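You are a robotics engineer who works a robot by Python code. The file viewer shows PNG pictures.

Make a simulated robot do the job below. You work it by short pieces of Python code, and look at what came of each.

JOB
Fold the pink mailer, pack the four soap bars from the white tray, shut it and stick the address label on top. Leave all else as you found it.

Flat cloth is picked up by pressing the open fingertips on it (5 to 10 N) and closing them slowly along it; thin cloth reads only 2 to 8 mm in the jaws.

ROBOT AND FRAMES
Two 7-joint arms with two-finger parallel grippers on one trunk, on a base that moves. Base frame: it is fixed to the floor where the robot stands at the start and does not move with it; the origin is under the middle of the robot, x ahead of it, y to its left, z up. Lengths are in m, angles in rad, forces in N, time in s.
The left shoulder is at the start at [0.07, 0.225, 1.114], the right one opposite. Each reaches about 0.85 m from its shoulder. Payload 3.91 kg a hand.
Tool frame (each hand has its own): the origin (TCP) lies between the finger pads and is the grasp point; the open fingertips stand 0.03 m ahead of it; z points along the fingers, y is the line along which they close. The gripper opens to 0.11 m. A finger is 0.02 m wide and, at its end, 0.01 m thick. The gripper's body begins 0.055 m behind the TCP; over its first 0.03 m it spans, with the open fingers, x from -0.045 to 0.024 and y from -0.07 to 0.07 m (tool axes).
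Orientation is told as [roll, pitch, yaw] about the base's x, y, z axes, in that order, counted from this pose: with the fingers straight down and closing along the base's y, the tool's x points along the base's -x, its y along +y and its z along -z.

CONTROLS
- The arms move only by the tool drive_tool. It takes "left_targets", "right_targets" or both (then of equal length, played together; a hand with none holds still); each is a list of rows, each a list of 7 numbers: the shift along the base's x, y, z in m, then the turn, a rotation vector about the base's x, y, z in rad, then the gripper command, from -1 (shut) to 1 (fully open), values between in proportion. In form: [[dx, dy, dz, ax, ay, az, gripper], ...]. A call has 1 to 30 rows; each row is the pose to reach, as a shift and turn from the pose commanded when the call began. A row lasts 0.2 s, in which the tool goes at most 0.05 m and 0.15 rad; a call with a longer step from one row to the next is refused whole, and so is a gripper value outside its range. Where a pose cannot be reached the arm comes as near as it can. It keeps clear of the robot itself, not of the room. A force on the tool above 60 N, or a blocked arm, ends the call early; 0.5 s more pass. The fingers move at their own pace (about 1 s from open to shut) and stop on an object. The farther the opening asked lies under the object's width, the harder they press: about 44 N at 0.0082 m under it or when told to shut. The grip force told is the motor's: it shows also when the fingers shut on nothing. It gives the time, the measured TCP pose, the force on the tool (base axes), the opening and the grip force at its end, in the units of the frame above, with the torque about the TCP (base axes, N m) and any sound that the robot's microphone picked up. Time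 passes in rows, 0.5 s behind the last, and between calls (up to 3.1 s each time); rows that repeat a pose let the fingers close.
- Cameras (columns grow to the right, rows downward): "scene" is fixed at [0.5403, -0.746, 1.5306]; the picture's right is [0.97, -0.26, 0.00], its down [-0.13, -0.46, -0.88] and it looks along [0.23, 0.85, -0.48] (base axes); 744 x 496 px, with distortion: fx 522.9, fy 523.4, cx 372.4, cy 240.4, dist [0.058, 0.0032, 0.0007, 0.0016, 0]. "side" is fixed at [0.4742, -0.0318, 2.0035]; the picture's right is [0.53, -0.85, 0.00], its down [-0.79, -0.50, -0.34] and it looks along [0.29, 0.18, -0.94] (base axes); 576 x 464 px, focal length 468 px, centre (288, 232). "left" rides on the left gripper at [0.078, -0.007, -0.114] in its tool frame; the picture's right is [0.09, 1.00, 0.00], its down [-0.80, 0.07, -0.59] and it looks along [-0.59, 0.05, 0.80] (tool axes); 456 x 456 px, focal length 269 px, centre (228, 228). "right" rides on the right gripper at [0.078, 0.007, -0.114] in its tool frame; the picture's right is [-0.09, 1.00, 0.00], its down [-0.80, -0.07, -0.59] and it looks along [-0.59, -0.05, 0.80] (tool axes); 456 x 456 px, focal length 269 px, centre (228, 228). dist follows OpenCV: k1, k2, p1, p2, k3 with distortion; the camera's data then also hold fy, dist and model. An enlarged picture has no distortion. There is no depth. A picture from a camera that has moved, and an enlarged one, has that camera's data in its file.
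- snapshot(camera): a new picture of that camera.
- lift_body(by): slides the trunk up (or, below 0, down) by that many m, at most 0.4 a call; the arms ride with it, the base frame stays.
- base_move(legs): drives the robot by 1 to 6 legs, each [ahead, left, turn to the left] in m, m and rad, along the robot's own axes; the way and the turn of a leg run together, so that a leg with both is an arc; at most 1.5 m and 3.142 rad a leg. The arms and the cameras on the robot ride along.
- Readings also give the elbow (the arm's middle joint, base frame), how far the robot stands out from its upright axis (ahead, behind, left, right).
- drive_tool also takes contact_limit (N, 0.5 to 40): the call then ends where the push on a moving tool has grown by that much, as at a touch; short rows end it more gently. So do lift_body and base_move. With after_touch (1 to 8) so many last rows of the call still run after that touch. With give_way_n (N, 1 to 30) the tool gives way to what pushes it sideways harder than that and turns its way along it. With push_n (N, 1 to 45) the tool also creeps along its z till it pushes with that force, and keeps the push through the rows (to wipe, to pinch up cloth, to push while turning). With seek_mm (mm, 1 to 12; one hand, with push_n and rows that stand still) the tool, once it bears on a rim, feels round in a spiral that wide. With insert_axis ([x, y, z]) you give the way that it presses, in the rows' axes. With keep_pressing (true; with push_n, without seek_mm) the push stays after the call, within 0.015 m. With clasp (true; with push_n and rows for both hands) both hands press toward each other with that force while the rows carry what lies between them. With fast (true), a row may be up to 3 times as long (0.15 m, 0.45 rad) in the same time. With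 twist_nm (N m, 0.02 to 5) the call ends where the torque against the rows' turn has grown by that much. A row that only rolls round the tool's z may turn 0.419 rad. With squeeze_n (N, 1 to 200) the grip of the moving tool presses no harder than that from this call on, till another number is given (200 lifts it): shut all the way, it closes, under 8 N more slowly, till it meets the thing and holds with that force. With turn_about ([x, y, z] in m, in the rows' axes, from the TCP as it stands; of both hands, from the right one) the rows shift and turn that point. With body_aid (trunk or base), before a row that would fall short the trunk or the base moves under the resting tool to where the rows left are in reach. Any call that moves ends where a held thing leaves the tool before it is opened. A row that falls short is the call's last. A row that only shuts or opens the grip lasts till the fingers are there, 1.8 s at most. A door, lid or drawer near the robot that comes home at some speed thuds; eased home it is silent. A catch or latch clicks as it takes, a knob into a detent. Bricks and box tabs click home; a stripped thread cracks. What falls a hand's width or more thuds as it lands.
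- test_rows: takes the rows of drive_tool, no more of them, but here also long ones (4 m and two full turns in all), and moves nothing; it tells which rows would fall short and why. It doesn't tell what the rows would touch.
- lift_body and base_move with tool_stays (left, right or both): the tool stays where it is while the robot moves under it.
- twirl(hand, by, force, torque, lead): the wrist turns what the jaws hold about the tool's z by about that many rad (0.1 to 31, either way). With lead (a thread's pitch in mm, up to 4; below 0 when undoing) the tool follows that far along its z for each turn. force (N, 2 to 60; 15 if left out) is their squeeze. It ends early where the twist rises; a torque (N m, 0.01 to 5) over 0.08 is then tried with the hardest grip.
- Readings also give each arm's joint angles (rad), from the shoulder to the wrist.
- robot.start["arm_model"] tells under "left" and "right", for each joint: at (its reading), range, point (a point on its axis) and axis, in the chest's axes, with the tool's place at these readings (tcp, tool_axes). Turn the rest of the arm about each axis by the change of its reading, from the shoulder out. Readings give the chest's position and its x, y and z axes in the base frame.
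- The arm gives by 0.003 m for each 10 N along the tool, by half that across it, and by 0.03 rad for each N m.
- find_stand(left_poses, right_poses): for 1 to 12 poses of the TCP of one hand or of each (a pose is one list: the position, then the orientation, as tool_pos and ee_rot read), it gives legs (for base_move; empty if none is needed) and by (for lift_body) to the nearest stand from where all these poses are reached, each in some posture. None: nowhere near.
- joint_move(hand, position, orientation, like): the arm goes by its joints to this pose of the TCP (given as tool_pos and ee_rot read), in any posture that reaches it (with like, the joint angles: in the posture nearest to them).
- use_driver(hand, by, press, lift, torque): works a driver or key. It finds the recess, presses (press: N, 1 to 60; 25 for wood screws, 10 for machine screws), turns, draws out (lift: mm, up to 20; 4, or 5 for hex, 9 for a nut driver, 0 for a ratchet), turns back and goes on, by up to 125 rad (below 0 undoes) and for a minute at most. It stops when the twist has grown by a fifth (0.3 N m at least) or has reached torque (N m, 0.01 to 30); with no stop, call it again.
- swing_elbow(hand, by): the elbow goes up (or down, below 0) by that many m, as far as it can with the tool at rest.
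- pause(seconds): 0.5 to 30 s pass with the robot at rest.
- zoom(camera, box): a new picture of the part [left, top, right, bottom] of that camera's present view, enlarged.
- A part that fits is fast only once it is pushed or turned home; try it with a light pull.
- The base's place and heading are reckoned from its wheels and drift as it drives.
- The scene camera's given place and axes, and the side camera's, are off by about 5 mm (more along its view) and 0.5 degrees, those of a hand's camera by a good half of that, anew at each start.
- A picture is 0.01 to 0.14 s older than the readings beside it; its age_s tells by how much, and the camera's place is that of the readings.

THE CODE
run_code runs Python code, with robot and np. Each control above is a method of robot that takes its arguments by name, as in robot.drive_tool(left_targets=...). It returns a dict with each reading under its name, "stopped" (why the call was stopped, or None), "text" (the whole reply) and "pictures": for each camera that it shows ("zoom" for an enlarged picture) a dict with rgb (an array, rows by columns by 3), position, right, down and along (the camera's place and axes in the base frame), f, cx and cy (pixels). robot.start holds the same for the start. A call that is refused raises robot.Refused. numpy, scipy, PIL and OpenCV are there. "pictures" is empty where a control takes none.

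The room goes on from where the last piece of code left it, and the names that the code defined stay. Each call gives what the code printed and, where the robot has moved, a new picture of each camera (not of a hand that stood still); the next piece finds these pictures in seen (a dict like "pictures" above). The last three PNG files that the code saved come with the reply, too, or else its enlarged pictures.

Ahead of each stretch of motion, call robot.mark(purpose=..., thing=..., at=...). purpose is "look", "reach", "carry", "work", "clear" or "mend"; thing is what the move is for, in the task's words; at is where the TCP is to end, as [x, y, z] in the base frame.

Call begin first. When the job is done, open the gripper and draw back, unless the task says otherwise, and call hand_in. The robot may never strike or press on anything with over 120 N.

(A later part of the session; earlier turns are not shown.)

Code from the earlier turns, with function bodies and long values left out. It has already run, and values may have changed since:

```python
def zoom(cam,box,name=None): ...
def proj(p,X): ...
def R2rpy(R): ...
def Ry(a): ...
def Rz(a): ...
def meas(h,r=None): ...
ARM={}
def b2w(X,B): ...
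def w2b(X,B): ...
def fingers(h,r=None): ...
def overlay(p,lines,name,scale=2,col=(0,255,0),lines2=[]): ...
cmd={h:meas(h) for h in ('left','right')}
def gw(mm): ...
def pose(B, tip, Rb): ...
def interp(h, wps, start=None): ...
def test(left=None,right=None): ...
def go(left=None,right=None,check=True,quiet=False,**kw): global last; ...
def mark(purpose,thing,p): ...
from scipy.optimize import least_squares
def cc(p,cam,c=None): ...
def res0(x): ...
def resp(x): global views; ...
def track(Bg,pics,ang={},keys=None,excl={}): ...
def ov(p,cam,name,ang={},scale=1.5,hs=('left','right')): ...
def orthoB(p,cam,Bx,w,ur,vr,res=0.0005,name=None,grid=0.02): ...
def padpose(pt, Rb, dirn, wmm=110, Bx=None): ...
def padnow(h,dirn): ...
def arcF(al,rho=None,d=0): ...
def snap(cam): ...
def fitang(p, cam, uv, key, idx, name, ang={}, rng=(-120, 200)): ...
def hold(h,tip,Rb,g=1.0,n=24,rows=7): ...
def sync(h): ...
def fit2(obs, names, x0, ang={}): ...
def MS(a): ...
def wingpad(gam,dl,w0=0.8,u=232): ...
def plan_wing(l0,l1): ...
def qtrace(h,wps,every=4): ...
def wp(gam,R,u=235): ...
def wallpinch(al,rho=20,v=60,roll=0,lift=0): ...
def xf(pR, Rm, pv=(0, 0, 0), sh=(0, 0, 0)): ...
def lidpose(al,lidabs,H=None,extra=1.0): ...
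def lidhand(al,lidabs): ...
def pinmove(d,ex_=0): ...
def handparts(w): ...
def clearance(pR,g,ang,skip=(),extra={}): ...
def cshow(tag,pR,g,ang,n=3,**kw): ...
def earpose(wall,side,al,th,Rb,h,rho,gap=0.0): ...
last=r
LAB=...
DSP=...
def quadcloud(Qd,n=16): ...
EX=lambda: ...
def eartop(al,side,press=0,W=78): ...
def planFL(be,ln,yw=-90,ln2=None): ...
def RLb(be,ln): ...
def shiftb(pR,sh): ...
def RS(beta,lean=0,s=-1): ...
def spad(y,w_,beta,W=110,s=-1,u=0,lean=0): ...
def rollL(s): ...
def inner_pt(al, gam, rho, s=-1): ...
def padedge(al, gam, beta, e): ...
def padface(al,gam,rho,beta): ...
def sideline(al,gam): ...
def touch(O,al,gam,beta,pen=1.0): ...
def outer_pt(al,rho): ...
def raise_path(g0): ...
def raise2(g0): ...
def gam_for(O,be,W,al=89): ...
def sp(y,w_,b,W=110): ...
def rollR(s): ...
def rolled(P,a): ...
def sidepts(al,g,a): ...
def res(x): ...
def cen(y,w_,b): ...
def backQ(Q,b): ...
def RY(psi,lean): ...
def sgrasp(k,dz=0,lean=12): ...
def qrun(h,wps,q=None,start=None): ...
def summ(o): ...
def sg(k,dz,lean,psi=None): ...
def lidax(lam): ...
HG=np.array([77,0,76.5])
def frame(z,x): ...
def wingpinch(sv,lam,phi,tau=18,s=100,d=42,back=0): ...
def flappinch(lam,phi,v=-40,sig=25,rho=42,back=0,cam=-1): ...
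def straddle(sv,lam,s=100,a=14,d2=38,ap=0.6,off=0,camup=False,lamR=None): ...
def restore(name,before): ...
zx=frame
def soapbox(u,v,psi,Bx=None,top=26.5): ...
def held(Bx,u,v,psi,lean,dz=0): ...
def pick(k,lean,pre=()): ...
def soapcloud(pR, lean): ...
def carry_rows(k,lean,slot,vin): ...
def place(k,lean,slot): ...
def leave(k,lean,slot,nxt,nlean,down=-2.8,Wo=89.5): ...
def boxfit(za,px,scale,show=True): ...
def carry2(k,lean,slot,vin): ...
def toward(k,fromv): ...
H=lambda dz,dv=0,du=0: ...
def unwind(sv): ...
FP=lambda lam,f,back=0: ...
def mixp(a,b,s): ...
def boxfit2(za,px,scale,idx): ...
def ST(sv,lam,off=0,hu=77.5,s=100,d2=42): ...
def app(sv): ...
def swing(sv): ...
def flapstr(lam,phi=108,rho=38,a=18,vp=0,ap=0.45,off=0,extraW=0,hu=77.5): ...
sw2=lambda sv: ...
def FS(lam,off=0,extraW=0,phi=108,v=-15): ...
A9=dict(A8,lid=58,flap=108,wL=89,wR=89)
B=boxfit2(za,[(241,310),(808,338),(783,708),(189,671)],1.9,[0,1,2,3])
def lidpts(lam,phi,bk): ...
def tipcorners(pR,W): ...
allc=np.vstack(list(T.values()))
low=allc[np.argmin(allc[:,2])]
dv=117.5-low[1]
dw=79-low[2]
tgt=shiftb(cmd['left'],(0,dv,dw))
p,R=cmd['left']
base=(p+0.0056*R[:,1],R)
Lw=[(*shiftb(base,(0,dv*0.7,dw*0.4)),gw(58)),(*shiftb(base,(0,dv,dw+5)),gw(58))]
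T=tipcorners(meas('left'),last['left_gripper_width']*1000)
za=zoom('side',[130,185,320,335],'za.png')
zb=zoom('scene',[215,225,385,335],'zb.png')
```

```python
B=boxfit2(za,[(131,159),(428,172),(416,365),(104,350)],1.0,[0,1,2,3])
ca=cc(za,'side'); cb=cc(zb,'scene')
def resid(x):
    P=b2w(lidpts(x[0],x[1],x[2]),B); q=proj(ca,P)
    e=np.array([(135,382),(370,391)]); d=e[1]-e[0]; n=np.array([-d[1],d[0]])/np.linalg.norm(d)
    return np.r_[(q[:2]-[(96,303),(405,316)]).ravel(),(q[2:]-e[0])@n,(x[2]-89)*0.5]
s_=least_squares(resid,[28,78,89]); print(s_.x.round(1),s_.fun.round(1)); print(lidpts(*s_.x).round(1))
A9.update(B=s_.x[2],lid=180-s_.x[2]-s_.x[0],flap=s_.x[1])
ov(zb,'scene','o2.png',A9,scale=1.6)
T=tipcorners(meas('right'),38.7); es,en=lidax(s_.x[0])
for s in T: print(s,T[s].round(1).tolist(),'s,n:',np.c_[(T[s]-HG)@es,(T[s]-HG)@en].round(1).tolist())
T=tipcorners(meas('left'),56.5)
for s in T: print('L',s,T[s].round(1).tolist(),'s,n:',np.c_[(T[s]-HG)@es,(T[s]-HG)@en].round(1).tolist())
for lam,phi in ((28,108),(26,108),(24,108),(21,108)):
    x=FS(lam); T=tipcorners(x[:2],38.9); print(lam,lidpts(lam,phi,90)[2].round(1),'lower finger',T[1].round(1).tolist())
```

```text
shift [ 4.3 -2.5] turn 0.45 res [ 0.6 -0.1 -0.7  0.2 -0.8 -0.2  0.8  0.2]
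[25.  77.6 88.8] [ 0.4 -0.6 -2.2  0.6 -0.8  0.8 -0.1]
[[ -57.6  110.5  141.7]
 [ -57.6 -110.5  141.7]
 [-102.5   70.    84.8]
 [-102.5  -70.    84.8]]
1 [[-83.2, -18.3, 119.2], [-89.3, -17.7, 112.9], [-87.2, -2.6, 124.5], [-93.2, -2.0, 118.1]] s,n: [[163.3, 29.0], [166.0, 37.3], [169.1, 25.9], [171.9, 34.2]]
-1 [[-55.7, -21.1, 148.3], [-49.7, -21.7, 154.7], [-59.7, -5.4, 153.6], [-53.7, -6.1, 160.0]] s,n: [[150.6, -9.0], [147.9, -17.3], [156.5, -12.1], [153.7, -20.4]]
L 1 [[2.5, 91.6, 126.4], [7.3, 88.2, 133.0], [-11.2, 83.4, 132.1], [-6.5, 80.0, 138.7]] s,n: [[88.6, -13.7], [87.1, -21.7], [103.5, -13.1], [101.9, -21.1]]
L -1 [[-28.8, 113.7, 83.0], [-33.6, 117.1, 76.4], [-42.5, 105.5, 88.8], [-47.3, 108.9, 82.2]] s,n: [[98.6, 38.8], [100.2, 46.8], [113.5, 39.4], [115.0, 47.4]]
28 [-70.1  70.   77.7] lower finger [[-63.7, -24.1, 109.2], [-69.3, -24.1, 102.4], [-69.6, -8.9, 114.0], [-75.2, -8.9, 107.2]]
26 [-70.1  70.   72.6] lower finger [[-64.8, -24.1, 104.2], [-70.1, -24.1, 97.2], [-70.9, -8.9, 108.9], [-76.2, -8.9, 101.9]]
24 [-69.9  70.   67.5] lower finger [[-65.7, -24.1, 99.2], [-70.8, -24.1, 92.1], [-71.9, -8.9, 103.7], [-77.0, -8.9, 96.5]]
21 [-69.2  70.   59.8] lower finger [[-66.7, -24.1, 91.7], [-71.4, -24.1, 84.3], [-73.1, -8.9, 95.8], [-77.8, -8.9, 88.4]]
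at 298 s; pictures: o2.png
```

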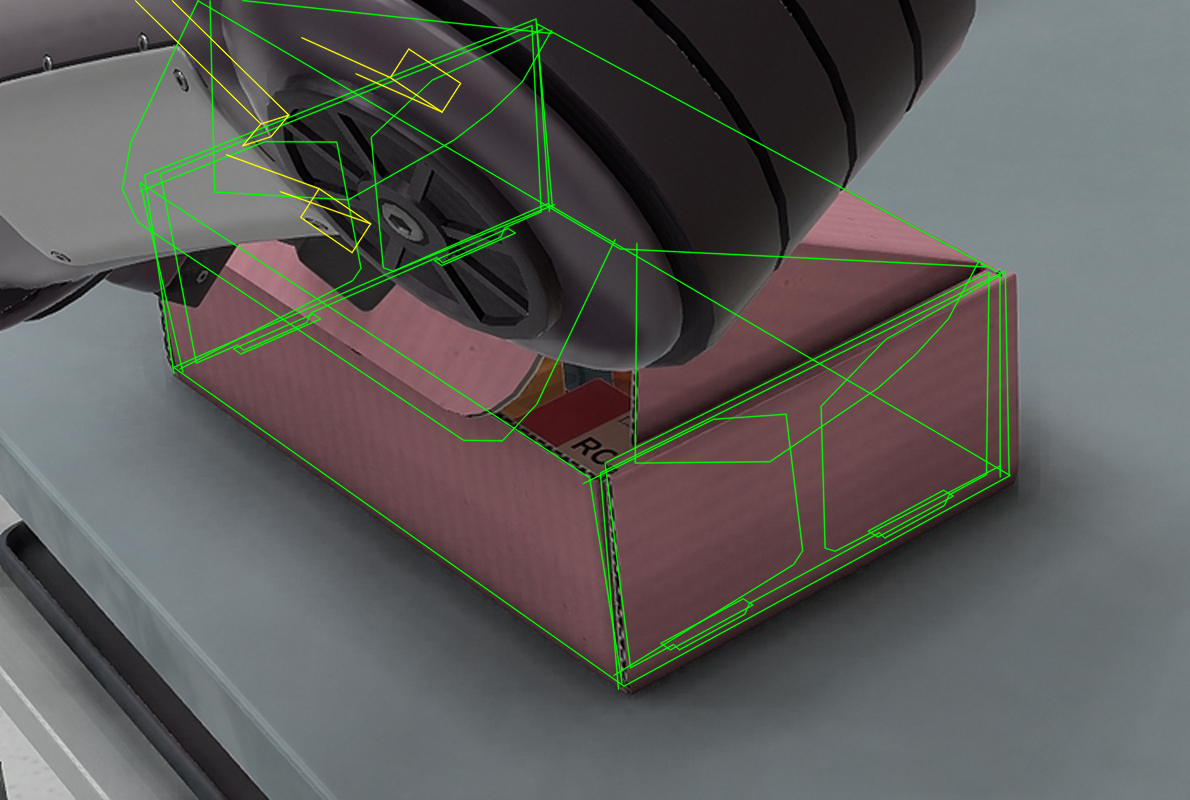

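```python
cmd['right']=meas('right')
def FS(lam,off=0,extraW=0,phi=108,v=-8): return flapstr(lam,phi=phi,rho=43,off=off,extraW=extraW,vp=v+0.45*off,hu=78)
Rw=[FS(30,24),FS(30.5,18),FS(30.5,12),FS(30.5,6),FS(30,1),FS(29,0)]
print([ (w2b(x[0]+0.03*x[1][:,2],B)).round(1).tolist() for x in Rw],(Rw[0][2]+1)*55)
mark('work','front flap of the lid',Rw[-1][0])
r=go(right=Rw)
A9.update(B=89,lid=62,flap=108)
za=zoom('side',[130,185,320,335]); ov(za,'side','o3.png',A9,scale=1.9); zb=zoom('scene',[215,225,385,335]); ov(zb,'scene','o2.png',A9,scale=1.6)
```

```text
[[-68.0, -8.9, 141.6], [-63.3, -8.9, 139.5], [-59.1, -8.9, 136.2], [-54.9, -8.9, 132.8], [-51.9, -8.9, 128.9], [-52.1, -8.9, 126.1]] 43.2963694975027
t=299.3 stopped: None
  left tip [-19.5  97.3 106.7] rpy [  52.7  -19.7 -149.1] F [-2.6  3.1 17.8] T [ 0.12  0.24 -0.03] w 0.0564 g 0.1 q [ 0.81  1.13 -1.77  1.82 -0.01  0.18 -0.37]
  right tip [-53.   -7.7 128.9] rpy [-55.7 -16.1 112. ] F [-4.3 -0.9  2.7] T [-0.03  0.1  -0.01] w 0.0437 g 0.1 q [ 0.69  0.79 -1.95  1.99  0.64 -0.56 -0.47]
  > right joints allow a turn about the tool's z of: [4.538, -2.793]
  > stops so far: 1, the hardest at 73 N
at 299 s; pictures: scene, right, side, o3.png, o2.png
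```

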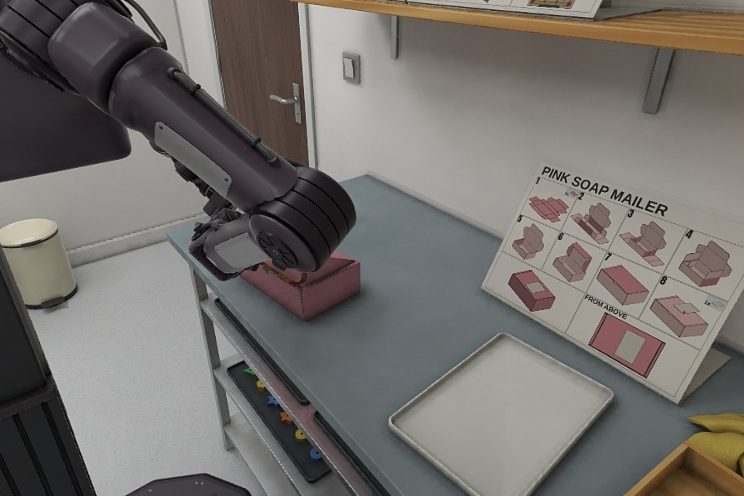

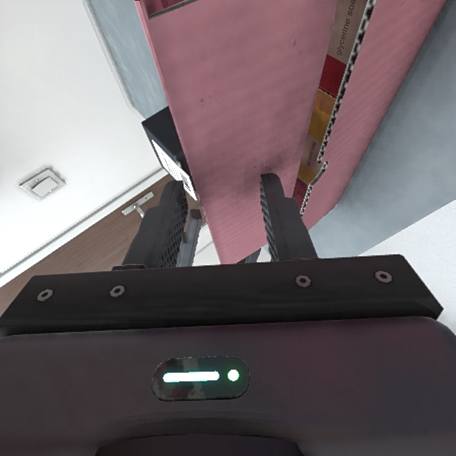

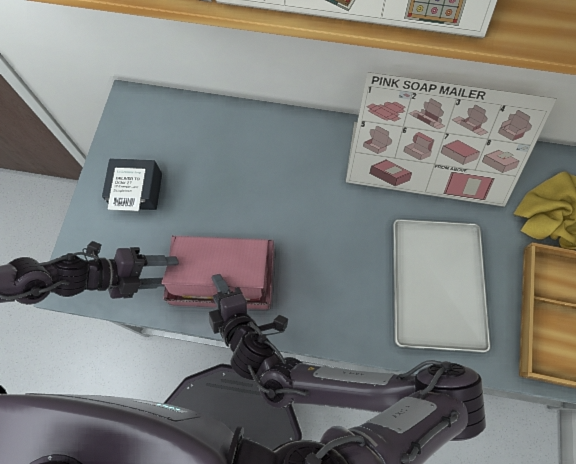

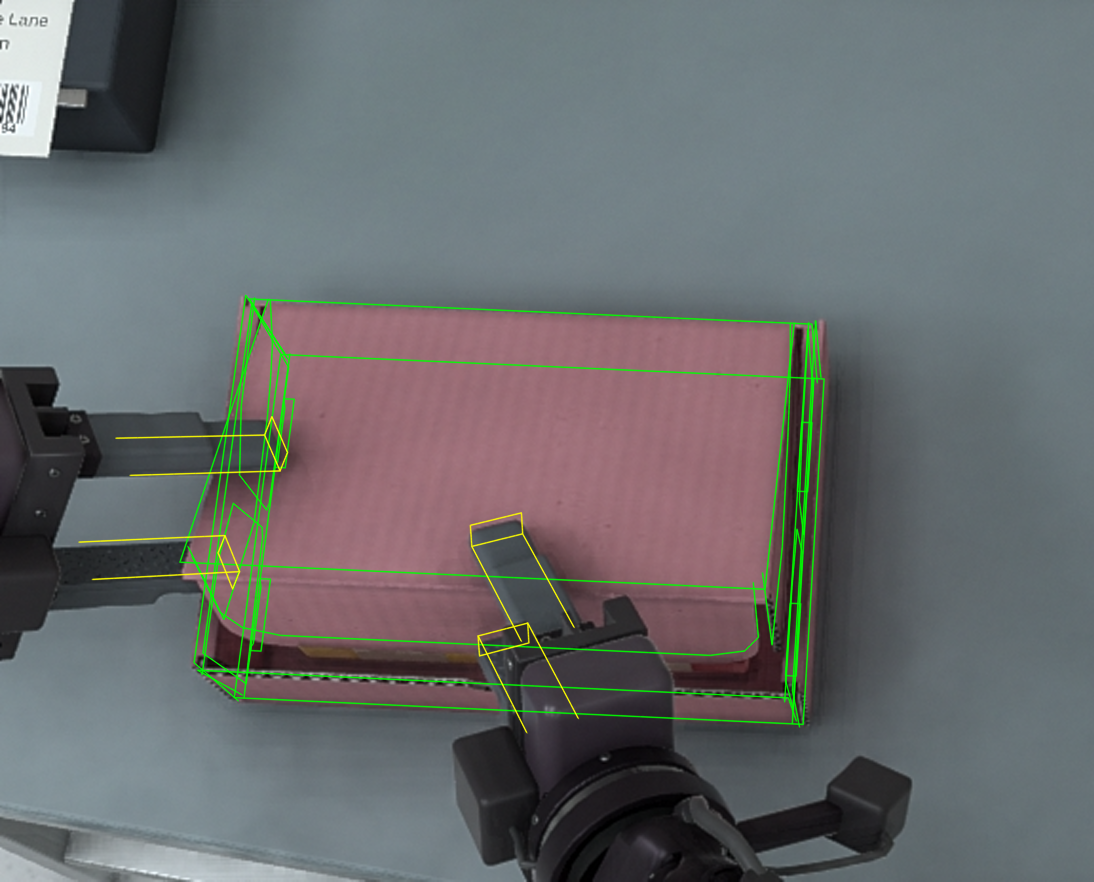

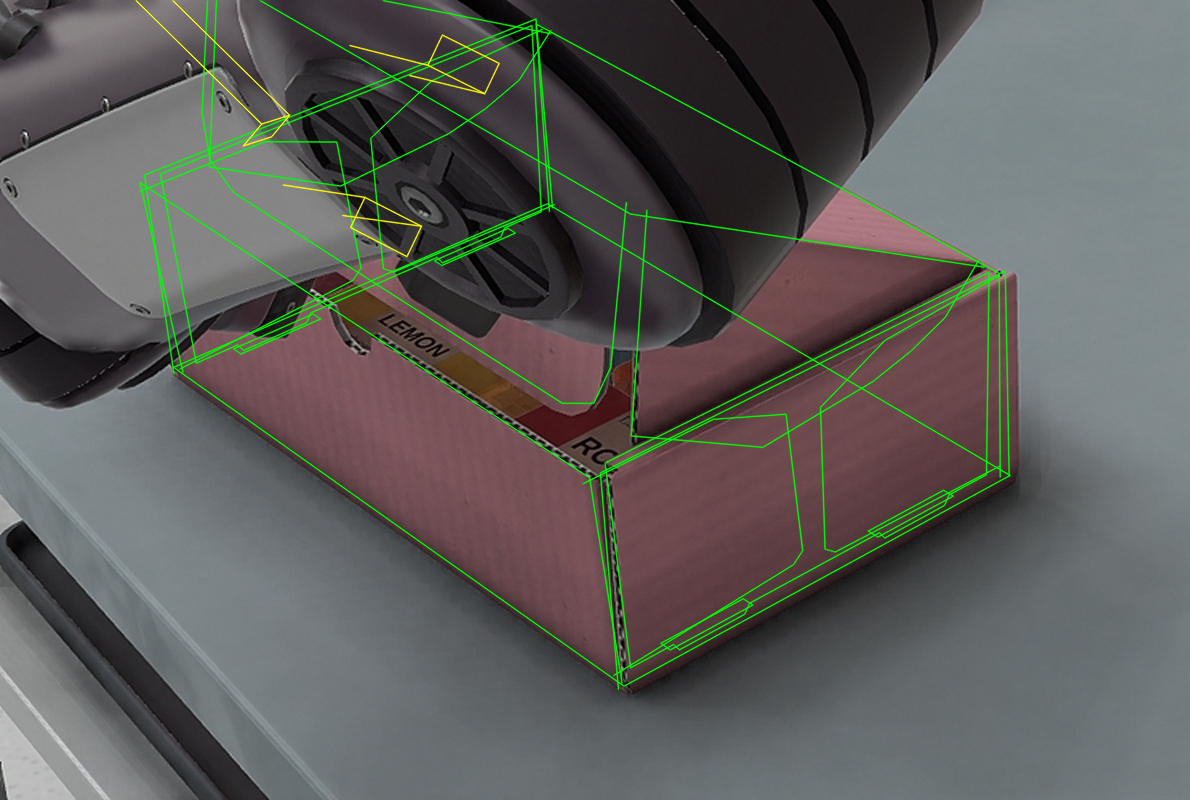

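```python
print(np.round(w2b(np.array(LAB),B),1)); print(np.round(w2b(np.array(DSP),B),1))
zl=zoom('side',[92,148,182,222],'zl.png')
sh=[np.array(last['chest position'])+np.array(last['chest axes']).T@np.array([0.07,s*0.225,0]) for s in (1,-1)]; print([w2b(s,B).round(0) for s in sh])
print({h:ARM[h]['rng'].round(2).tolist() if 'rng' in ARM[h] else ARM[h].keys() for h in ARM})
```

```text
[[136.9 288.2  76.5]
 [137.8 212.6  75.6]
 [251.9 212.6  78.1]
 [252.1 289.9  76.4]]
[[171.4 192.8  76.5]
 [278.5 192.1  75.3]
 [279.4 310.3  74.3]
 [171.9 311.6  70.4]]
[array([-333.,  248.,  581.]), array([-385., -199.,  581.])]
{'left': [[-1.15, 2.97], [-0.4, 2.57], [-2.57, 2.57], [0.03, 2.51], [-1.47, 1.47], [-2.01, 2.01], [-3.0, 3.0]], 'right': [[-1.15, 2.97], [-0.4, 2.57], [-2.57, 2.57], [0.03, 2.51], [-1.47, 1.47], [-2.01, 2.01], [-3.0, 3.0]]}
at 299 s; pictures: zl.png
```

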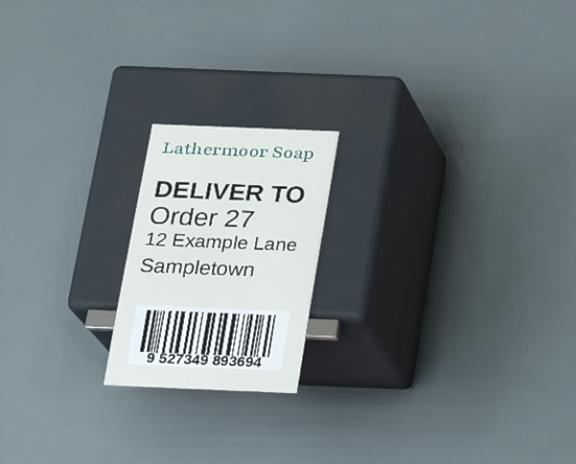

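```python
def labpose(tip,delta,pitch,cam=1,back=0,Bx=None):
    d=np.radians(delta); z=np.array([np.cos(d),-np.sin(d),0]); R=Ry(pitch)@zx(z,cam*np.array([np.sin(d),np.cos(d),0]))
    return pose(B if Bx is None else Bx,np.array(tip,float)-back*R[:,2],R)
print((Rz(-np.degrees(B[2]))@meas('left')[1]).round(2))
out0=shiftb(meas('left'),(-15,45,35))
for cam in (-1,1):
  for delta in (0,20,35,50):
    a=[(*out0,0.0),(*labpose((60,265,125),delta,18,cam),0.0),(*labpose((150,260,76.5),delta,3,cam,back=40),0.0),(*labpose((150,260,76.5),delta,3,cam),0.0)]
    b=[(*labpose((120,260,115),delta,5,cam),0.0),(*labpose((-44,10,125),delta,9,cam),0.0),(*labpose((-44,10,92),delta,9,cam),0.0),(*labpose((-44,10,92),delta,9,cam,back=40),0.0)]
    o=qrun('left',a); o2=qrun('left',b,o[-1][0],a[-1])
    print(cam,delta,summ(o),'\n      ',summ(o2))
```

```text
[[ 0.81  0.54  0.23]
 [ 0.48 -0.38 -0.79]
 [-0.34  0.75 -0.57]]
-1 0 n 29 maxerr 0.1663 minmargin 0.01 at 19 [ 1.03  0.98 -2.36  1.95  1.03 -0.99 -2.99] end [ 0.8   0.44 -2.56  0.9   1.39 -1.02 -2.99] 
       n 14 maxerr 0.3927 minmargin 0.01 at 0 [ 0.86  0.47 -2.56  1.05  1.46 -1.04 -2.99] end [ 0.86 -0.05 -2.42  1.49 -0.5  -2.   -1.74]
-1 20 n 29 maxerr 0.1081 minmargin 0.01 at 19 [ 0.62  1.23 -1.86  1.91  0.78 -0.4  -2.99] end [ 0.71  0.57 -2.46  0.78  1.37 -0.47 -2.99] 
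       n 14 maxerr 0.3821 minmargin 0.01 at 0 [ 0.83  0.62 -2.56  0.99  1.44 -0.53 -2.99] end [ 0.95 -0.04 -2.56  1.56 -0.98 -2.   -1.19]
-1 35 n 30 maxerr 0.0523 minmargin 0.01 at 21 [ 0.63  1.25 -1.89  1.73  0.79  0.03 -2.99] end [ 0.54  0.57 -2.11  0.49  1.33  0.1  -2.87] 
       n 14 maxerr 0.2171 minmargin 0.01 at 0 [ 0.67  0.71 -2.24  0.82  1.34  0.03 -2.99] end [ 0.68  0.28 -2.56  1.4   1.46 -0.62 -2.99]
-1 50 n 30 maxerr 0.0000 minmargin 0.43 at 24 [-0.19  1.06 -0.62  1.44  0.13  0.73  2.57] end [ 0.27  0.65 -0.74  0.72 -0.08  1.09  2.2 ] 
       n 14 maxerr 0.0000 minmargin 0.72 at 13 [-0.43  0.58 -0.62  1.64  0.04  0.51  1.88] end [-0.43  0.58 -0.62  1.64  0.04  0.51  1.88]
1 0 n 16 maxerr 0.0000 minmargin 0.22 at 13 [ 0.2   0.62 -1.39  1.12  1.25 -0.15 -0.51] end [ 0.24  0.56 -1.32  1.02  1.14 -0.11 -0.49] 
       n 14 maxerr 0.0000 minmargin 0.17 at 8 [-0.13  0.28 -1.19  1.49  1.3  -0.02 -1.2 ] end [-0.34  0.03 -1.09  1.33  1.26  0.26 -1.26]
1 20 n 14 maxerr 0.0000 minmargin 0.35 at 11 [ 0.24  0.77 -1.45  1.06  1.11  0.19 -0.3 ] end [ 0.29  0.69 -1.39  0.97  1.02  0.23 -0.3 ] 
       n 14 maxerr 0.0000 minmargin 0.33 at 13 [-0.18  0.43 -1.33  1.53  1.13  0.14 -1.1 ] end [-0.18  0.43 -1.33  1.53  1.13  0.14 -1.1 ]
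1 35 n 12 maxerr 0.0000 minmargin 0.42 at 9 [ 0.28  0.76 -1.4   0.85  1.04  0.56 -0.15] end [ 0.33  0.68 -1.37  0.79  0.95  0.58 -0.18] 
       n 14 maxerr 0.0000 minmargin 0.49 at 13 [-0.03  0.65 -1.45  1.59  0.98  0.19 -0.93] end [-0.03  0.65 -1.45  1.59  0.98  0.19 -0.93]
1 50 n 12 maxerr 0.0000 minmargin 0.44 at 11 [ 0.39  0.56 -1.19  0.48  0.78  1.08 -0.19] end [ 0.39  0.56 -1.19  0.48  0.78  1.08 -0.19] 
       n 14 maxerr 0.0000 minmargin 0.55 at 1 [ 0.41  0.88 -1.48  0.95  0.91  0.76 -0.12] end [ 0.15  0.79 -1.56  1.57  0.83  0.35 -0.77]
at 299 s; pictures: none, as the robot has not moved
```

```python
def LT(lam,e,W,ap=0.42,s=130,v=-8,pen=0):
    # upper fingertip's lowest corner on the lid's top; e: elevation of the fingers in the u-w plane
    es,en=lidax(lam); c=np.sqrt(1-ap*ap); er=np.radians(e)
    z=np.array([c*np.cos(er),ap,-c*np.sin(er)]); y=np.array([-np.sin(er),0,-np.cos(er)]); R=zx(z,np.cross(y,z))
    if R[1,0]>0: R=zx(z,-np.cross(y,z))
    P1=np.array([77.5,v,76.5])+s*es
    C=np.array([P1-1.4*z+x*R[:,0]-t*y for x in (8.5,-8.5) for t in (0.7,9.5)]); n=((C-[77.5,0,76.5])@en).max()
    return (*pose(B,P1+(-1.5+pen-n)*en+W/2*y,R),gw(W))
sync('right')
print(np.round(FS(23)[1]-LT(23,35,43.3,ap=0.45)[1],2).max())
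R1=[FS(26),FS(23.2)]
R2=[LT(*x) for x in ((21,42,43.3),(18.5,49.5,47),(15.5,57,51),(12,64.5,54.5),(8,71,54.5),(4.5,75,54.5))]
for x,l in zip(R1+R2+[LT(0,76,54.5)],(26,23.2,21,18.5,15.5,12,8,4.5,0)):
    print(l,w2b(x[0]+0.03*x[1][:,2],B).round(1),[(round(float(d)),a,c) for d,a,c in clearance(x[:2],x[2],dict(A9,B=90,lid=90-l,flap=92+l*0.3)) if c in('F','lid')][:3])
print(summ(qrun('right',R1+R2+[LT(0,76,54.5)])))
sync('left'); pL=meas('left')
PRE=labpose((150,262,76.5),30,3,back=48)
Lw=[(*shiftb(pL,(0,1,3)),gw(58)),(*shiftb(pL,(-6,22,18)),gw(58)),(*shiftb(mixp(pL,PRE,0.3),(-25,30,25)),gw(45),0.045),(*shiftb(mixp(pL,PRE,0.75),(-20,15,15)),gw(32),0.04),(*PRE,gw(30),0.03)]
print([min((round(float(d)),a,c) for d,a,c in clearance(x[:2],x[2],dict(A9,lid=68,wL=90),extra=EX(),skip=('base',))) for x in interp('left',Lw)])
print(summ(qrun('left',Lw)),test(Lw,R1+R2))
```

```text
0.05
26 [-54.5  -8.9 119.2] [(0, 'tip-', 'lid'), (3, 'fing-', 'lid'), (18, 'tip+', 'F')]
23.2 [-56.4  -8.9 112.7] [(0, 'tip-', 'lid'), (3, 'fing-', 'lid'), (11, 'tip+', 'F')]
21 [-57.8  -8.  108.6] [(-1, 'tip-', 'lid'), (6, 'fing-', 'lid'), (7, 'tip+', 'F')]
18.5 [-63.   -8.  104.5] [(0, 'tip-', 'lid'), (3, 'tip+', 'F'), (9, 'fing-', 'lid')]
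15.5 [-68.5  -8.   99.8] [(0, 'tip-', 'lid'), (7, 'tip+', 'F'), (12, 'fing-', 'lid')]
12 [-73.7  -8.   94.6] [(0, 'tip-', 'lid'), (13, 'tip+', 'F'), (14, 'fing-', 'lid')]
8 [-76.6  -8.   88.9] [(0, 'tip-', 'lid'), (16, 'fing-', 'lid'), (17, 'tip+', 'F')]
4.5 [-78.2  -8.   83.1] [(0, 'tip-', 'lid'), (17, 'fing-', 'lid'), (20, 'tip+', 'F')]
0 [-78.9  -8.   73.5] [(0, 'tip-', 'lid'), (17, 'fing-', 'lid'), (22, 'tip+', 'F')]
n 10 maxerr 0.0000 minmargin 0.50 at 5 [ 0.61  0.81 -1.62  2.01 -0.04 -0.7  -0.03] end [ 0.64  0.71 -1.41  1.86 -0.67 -0.57  0.42]
[(-4, 'tip-', 'wL'), (14, 'tip-', 'wL'), (39, 'tip+', 'lid'), (64, 'tip-', 'oL'), (82, 'tip-', 'oL'), (75, 'body', 'table'), (60, 'body', 'table'), (48, 'body', 'table'), (37, 'body', 'table'), (25, 'body', 'table')]
n 10 maxerr 0.0000 minmargin 0.43 at 9 [ 0.22  0.79 -1.36  0.97  1.04  0.46 -0.23] end [ 0.22  0.79 -1.36  0.97  1.04  0.46 -0.23] every row is in reach
at 299 s; pictures: scene, side
```

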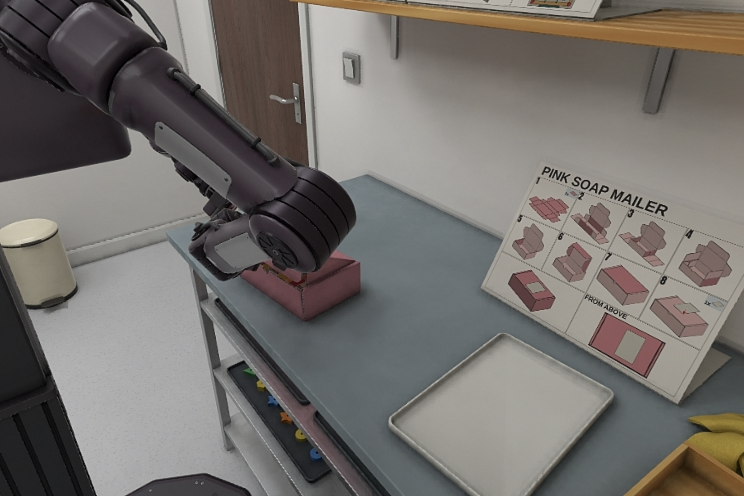

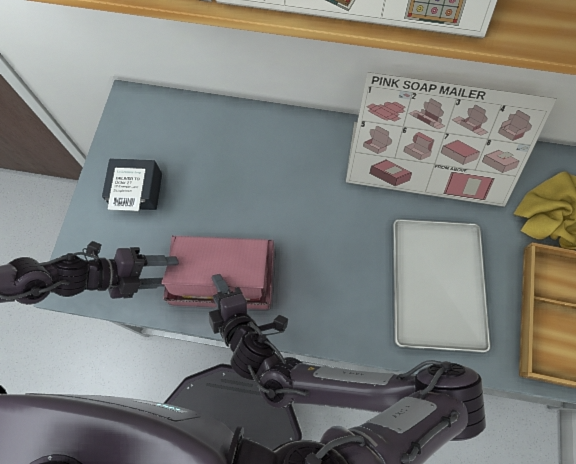

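```python
mark('work','lid of the mailer',R2[1][0])
r=go(right=R1+R2[:2])
A9.update(B=89.5,lid=72,flap=98)
za=zoom('side',[130,185,320,335]); ov(za,'side','o3.png',A9,scale=1.9); zb=zoom('scene',[215,225,385,335],'zb.png')
```

```text
t=301.0 stopped: None
  left tip [-19.5  97.5 106.4] rpy [  52.5  -19.9 -149.3] F [-3.8  2.5 16.3] T [ 0.04  0.31 -0.02] w 0.0564 g 0.0 q [ 0.82  1.14 -1.77  1.83 -0.02  0.18 -0.36]
  right tip [-60.7  -8.5 102.5] rpy [-43.9 -18.3 106.7] F [1.3 1.3 2.7] T [ 0.02 -0.11  0.03] w 0.0473 g 1.8 q [ 0.72  0.79 -1.87  2.    0.32 -0.69 -0.2 ]
  > right joints allow a turn about the tool's z of: [4.363, -3.316]
  > stops so far: 1, the hardest at 73 N
at 301 s; pictures: scene, right, side, o3.png, zb.png
```

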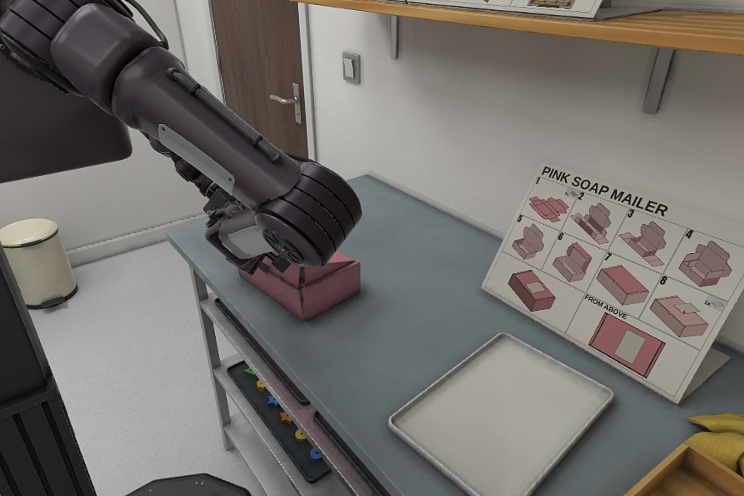

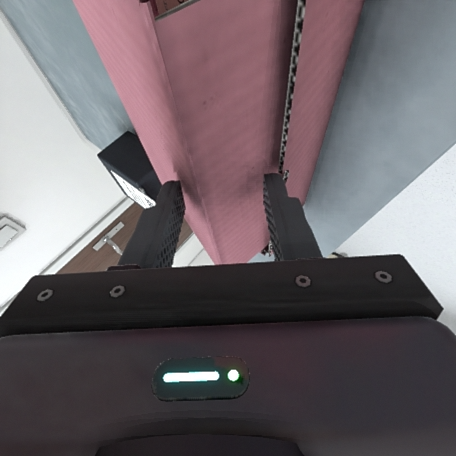

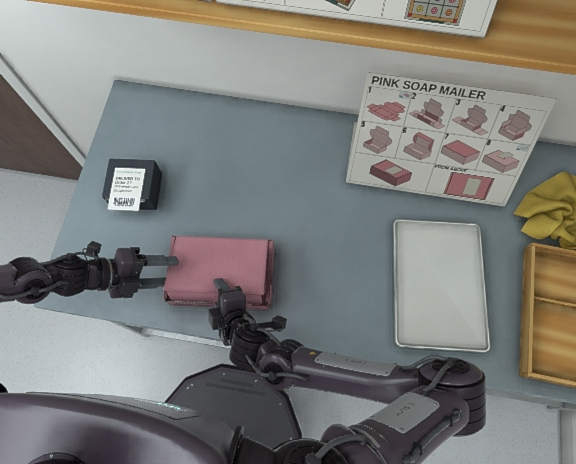

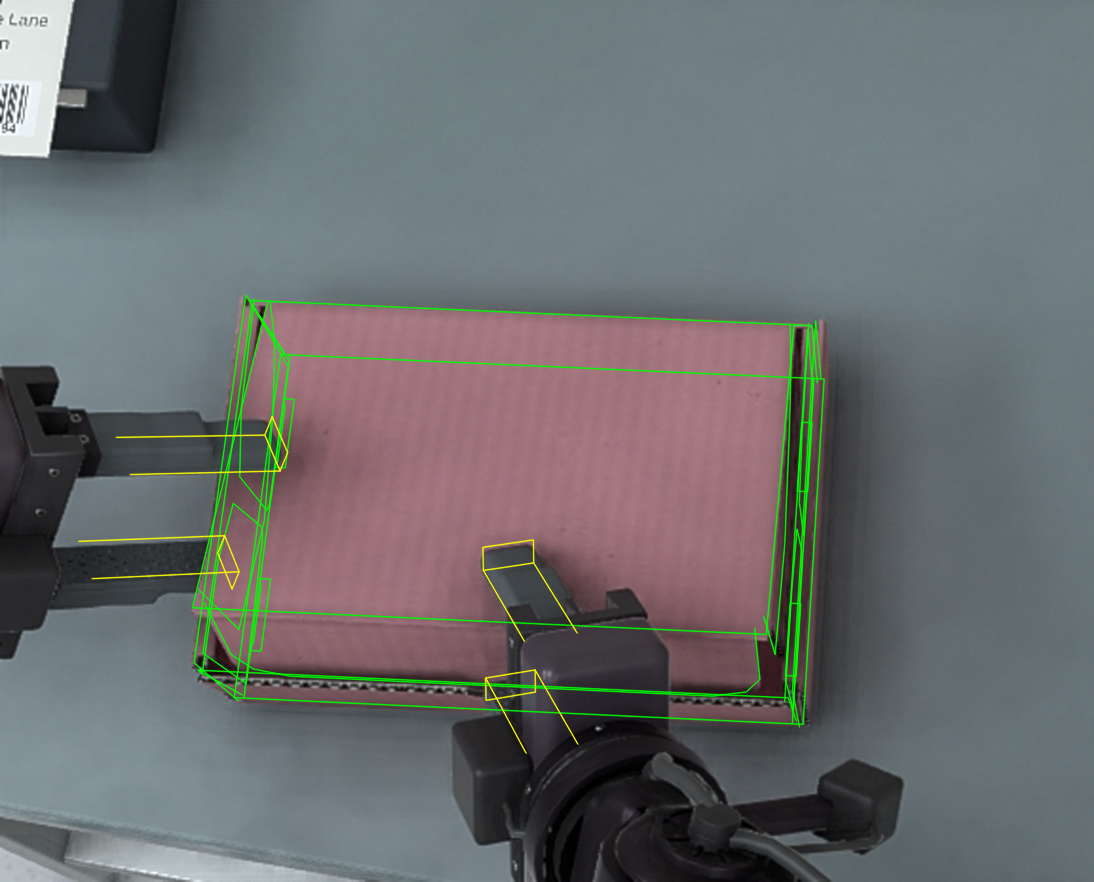

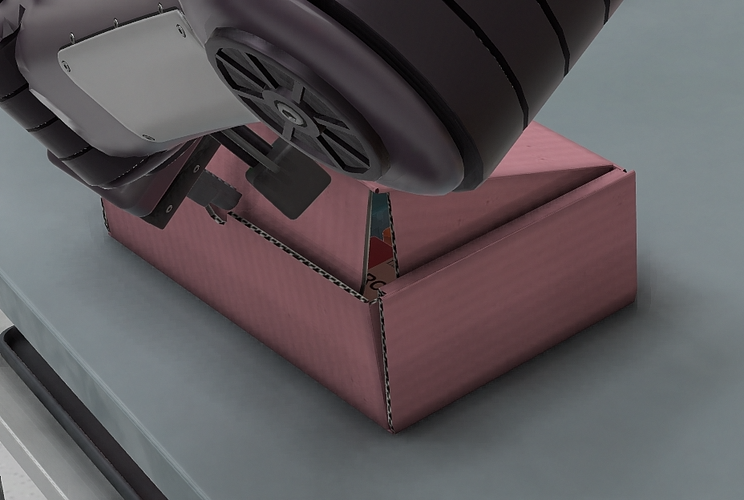

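```python
sync('left'); pL=meas('left')
Lw=[(*shiftb(pL,(0,2,4)),gw(58)),(*shiftb(pL,(-6,24,19)),gw(58)),(*shiftb(mixp(pL,PRE,0.3),(-25,30,25)),gw(45),0.045),(*shiftb(mixp(pL,PRE,0.75),(-20,15,15)),gw(32),0.04),(*PRE,gw(30),0.03)]
Rw=[LT(18,52,47.3),LT(17,56,51)]+[LT(*x) for x in ((15,61,54.5),(12,66.5,54.5),(9,71,54.5),(6,74,54.5),(4,75,54.5))]
mark('work','lid of the mailer',LT(0,76,54.5)[0])
r=go(Lw,Rw)
r=go(right=[LT(l,76,54.5) for l in (2.5,1,-0.3,-1.5,-2.7,-3.7)],contact_limit=9)
T=tipcorners(meas('right'),54.5); print(T[-1].round(1))
zb=zoom('scene',[215,225,385,335],'zb.png'); za=zoom('side',[130,185,320,335],'za.png')
```

```text
t=304.2 stopped: None
  left tip [109.  289.5  73.4] rpy [  87.3   -1.4 -119.6] F [0.3 0.6 0.1] T [-0.    0.01 -0.01] w 0.0301 g 0.0 q [ 0.3   0.78 -1.54  0.91  1.15  0.37 -0.14]
  right tip [-77.4  -8.8  78.9] rpy [-16.8 -23.8  96.8] F [-0.2  0.   1.8] T [-0.01 -0.14 -0.01] w 0.0547 g 0.9 q [ 0.81  0.74 -1.61  1.92 -0.57 -0.56  0.51]
  > left joints allow a turn about the tool's z of: [3.142, -5.236]
  > right joints allow a turn about the tool's z of: [3.84, -4.014]
  > stops so far: 1, the hardest at 73 N
t=306.0 stopped: stopped in row 6 (right hand): the force on the tool changed by as much as was asked; the commanded pose now lies on the row's line, as far along as the tool got
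  left tip [109.1 289.6  73.5] rpy [  87.3   -1.4 -119.6] F [0.6 0.5 0.1] T [-0.02  0.   -0.01] w 0.0301 g 0.1 q [ 0.3   0.78 -1.54  0.91  1.15  0.37 -0.14]
  right tip [-77.6  -8.1  69.4] rpy [-16.2 -23.9  96.6] F [-0.9 -0.3  2.5] T [ 0.03 -0.12  0.04] w 0.0546 g 0.2 q [ 0.79  0.72 -1.62  1.88 -0.56 -0.54  0.49]
  > right joints allow a turn about the tool's z of: [3.84, -4.014]
  > stops so far: 1, the hardest at 73 N
  > stopped in row 6 (right hand): the force on the tool changed by as much as was asked; the commanded pose now lies on the row's line, as far along as the tool got
[[-50.  -16.4  74.3]
 [-41.5 -16.4  76.5]
 [-51.8  -1.   81.1]
 [-43.3  -1.   83.4]]
at 306 s; pictures: scene, right, left, side, zb.png, za.png
```

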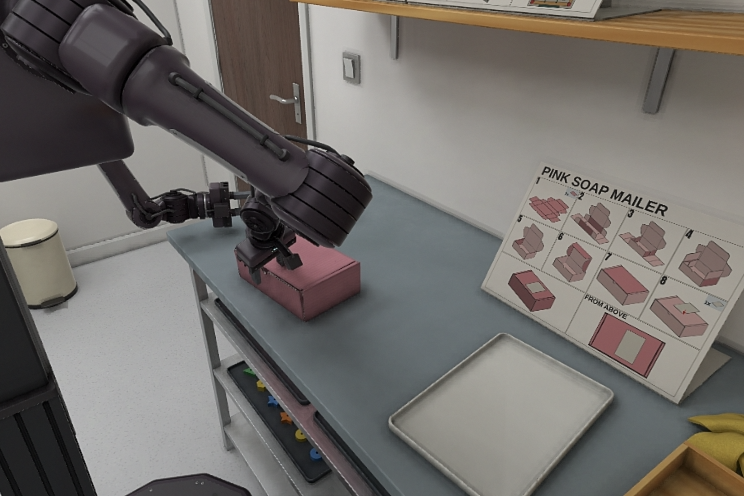

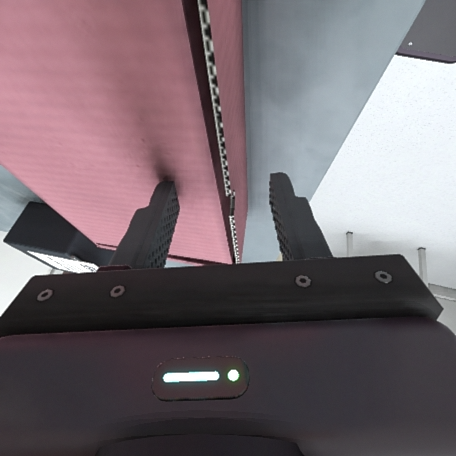

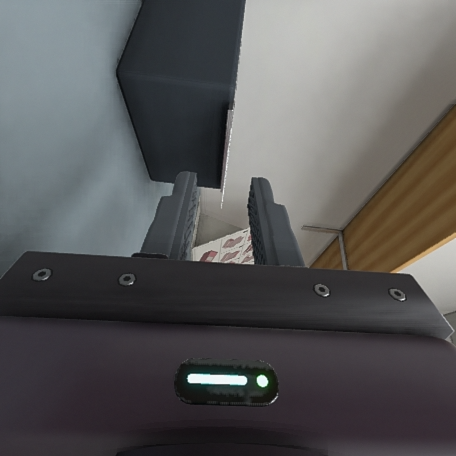

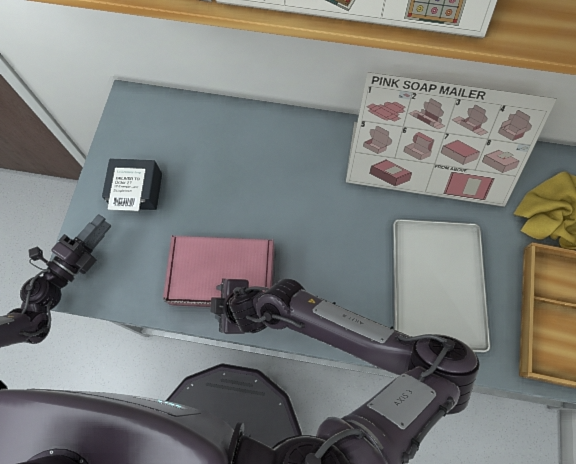

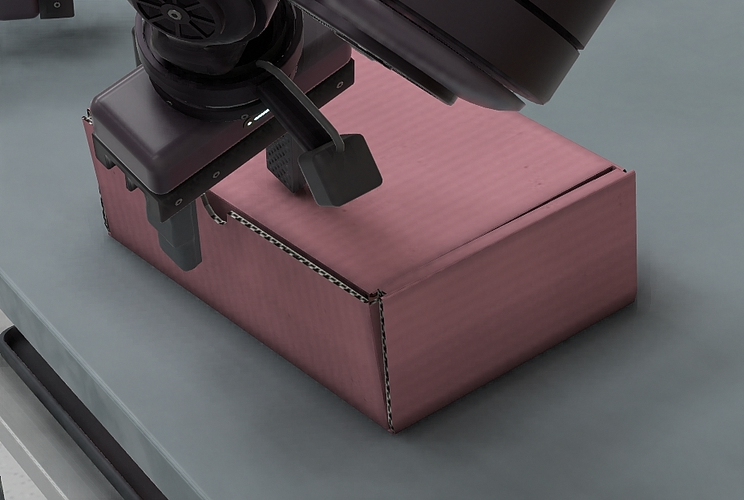

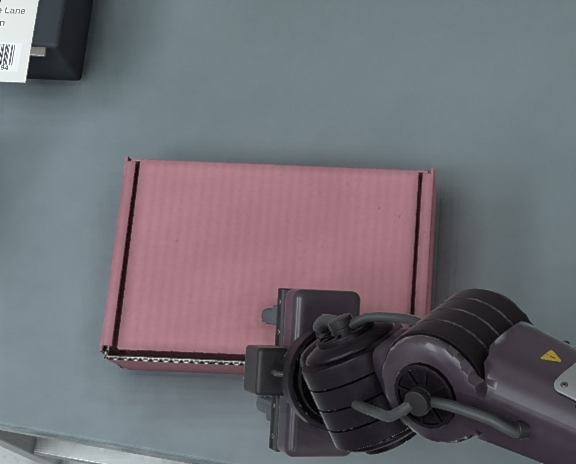

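```python
zh=zoom('left',[160,85,290,215],'zh.png'); ch=cc(zh,'left')
LB=np.array(LAB); overlay(ch,[np.vstack([LB,LB[:1]])],'o1.png',scale=2,lines2=fingers('left'))
print(proj(ch,LB).round(0))
```

```text
[[ 242.  249.]
 [ 216.  440.]
 [ 265.  114.]
 [ 290. -149.]]
at 306 s; pictures: zh.png, o1.png
```

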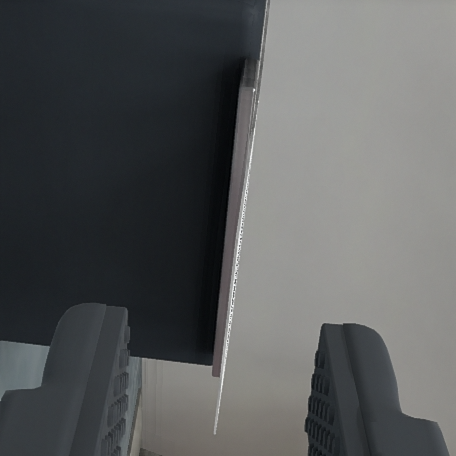

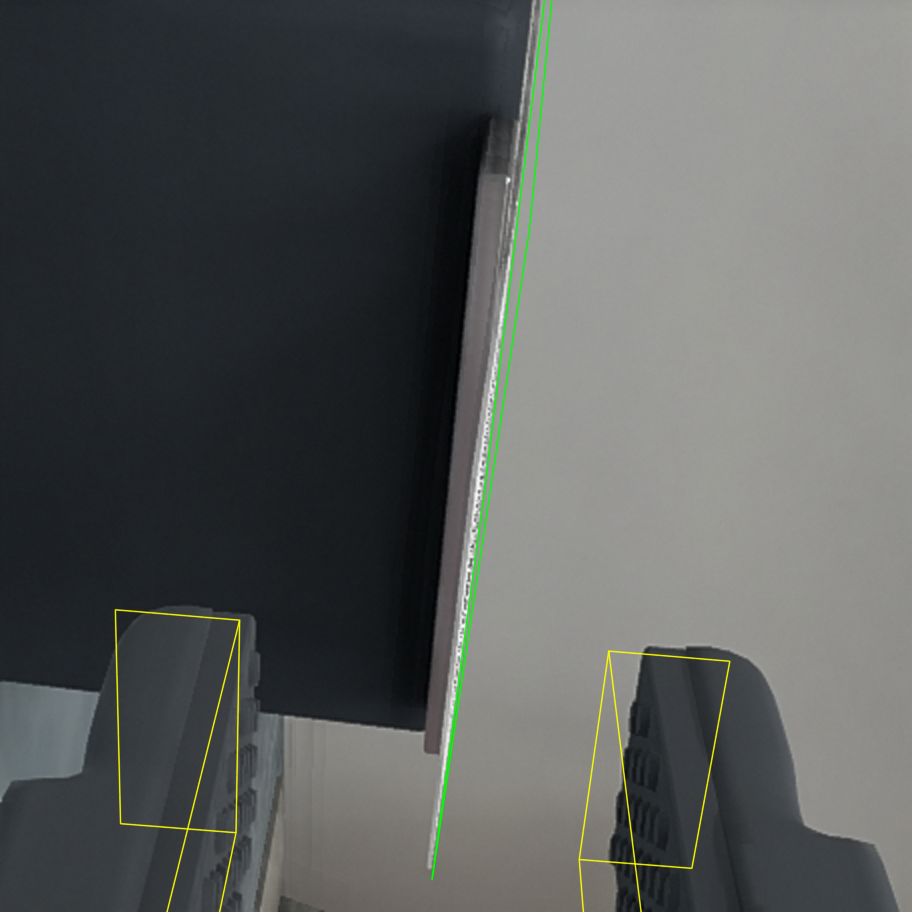

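```python
cmd['left']=meas('left'); cmd['right']=meas('right')
GL=lambda back:labpose((151.5,256,75.8),30,2,back=back)
Lw=[(*GL(34),gw(26)),(*GL(20),gw(22)),(*GL(9),gw(18)),(*GL(2),gw(14)),(*GL(0),gw(14))]
def RP_(u,v,w_,b=0): return pose(B,(u,v,w_),RS(b)@Rz(-75))
print(np.degrees(R2rpy(Rz(-np.degrees(B[2]))@RP_(0,0,0)[1])).round(0))
pR_=cmd['right']
Rw=[(*shiftb(pR_,(0,0,10)),gw(54.5)),(*shiftb(pR_,(2,-6,38)),gw(54.5)),(*RP_(-30,-50,122,18),gw(30),0.045),(*RP_(15,-90,122,12),-1.0,0.04)]
print([min((round(float(d)),a,c) for d,a,c in clearance(x[:2],x[2],dict(A9,lid=90,flap=90,B=90),skip=('base',))) for x in interp('right',Rw)],summ(qrun('right',Rw)))
mark('reach','address label',GL(0)[0])
r=go(Lw,Rw)
zh=zoom('left',[150,110,310,270],'zh.png'); zb=zoom('scene',[215,225,385,335],'zb.png'); zl=zoom('side',[82,148,182,232],'zl.png')
```

```text
[ 0.  0. 75.]
[(5, 'tip-', 'lid'), (26, 'tip+', 'F'), (26, 'tip+', 'F'), (30, 'tip+', 'F'), (37, 'tip+', 'flap'), (39, 'tip-', 'lid'), (40, 'tip-', 'lid'), (42, 'tip+', 'lid')] n 8 maxerr 0.0000 minmargin 0.23 at 7 [ 1.09  0.56 -1.47  1.54 -1.23 -0.25  1.02] end [ 1.09  0.56 -1.47  1.54 -1.23 -0.25  1.02]
t=308.2 stopped: None
  left tip [151.6 254.9  76.9] rpy [  88.2   -1.  -119.9] F [ 0.2 -0.5 -0.8] T [ 0.01 -0.   -0.04] w 0.0141 g 0.1 q [ 0.36  0.69 -1.51  0.84  1.07  0.38 -0.16]
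  right tip [ 14.7 -91.2 123.1] rpy [  3.7 -11.4  74.5] F [-0.5  0.9 -0.5] T [-0.01 -0.    0.  ] w 0.0144 g 0.0 q [ 1.06  0.56 -1.42  1.54 -1.27 -0.27  1.01]
  > left joints allow a turn about the tool's z of: [3.316, -5.411]
  > right joints allow a turn about the tool's z of: [2.094, -4.538]
  > stops so far: 1, the hardest at 73 N
at 309 s; pictures: scene, right, left, side, zh.png, zb.png, zl.png
```

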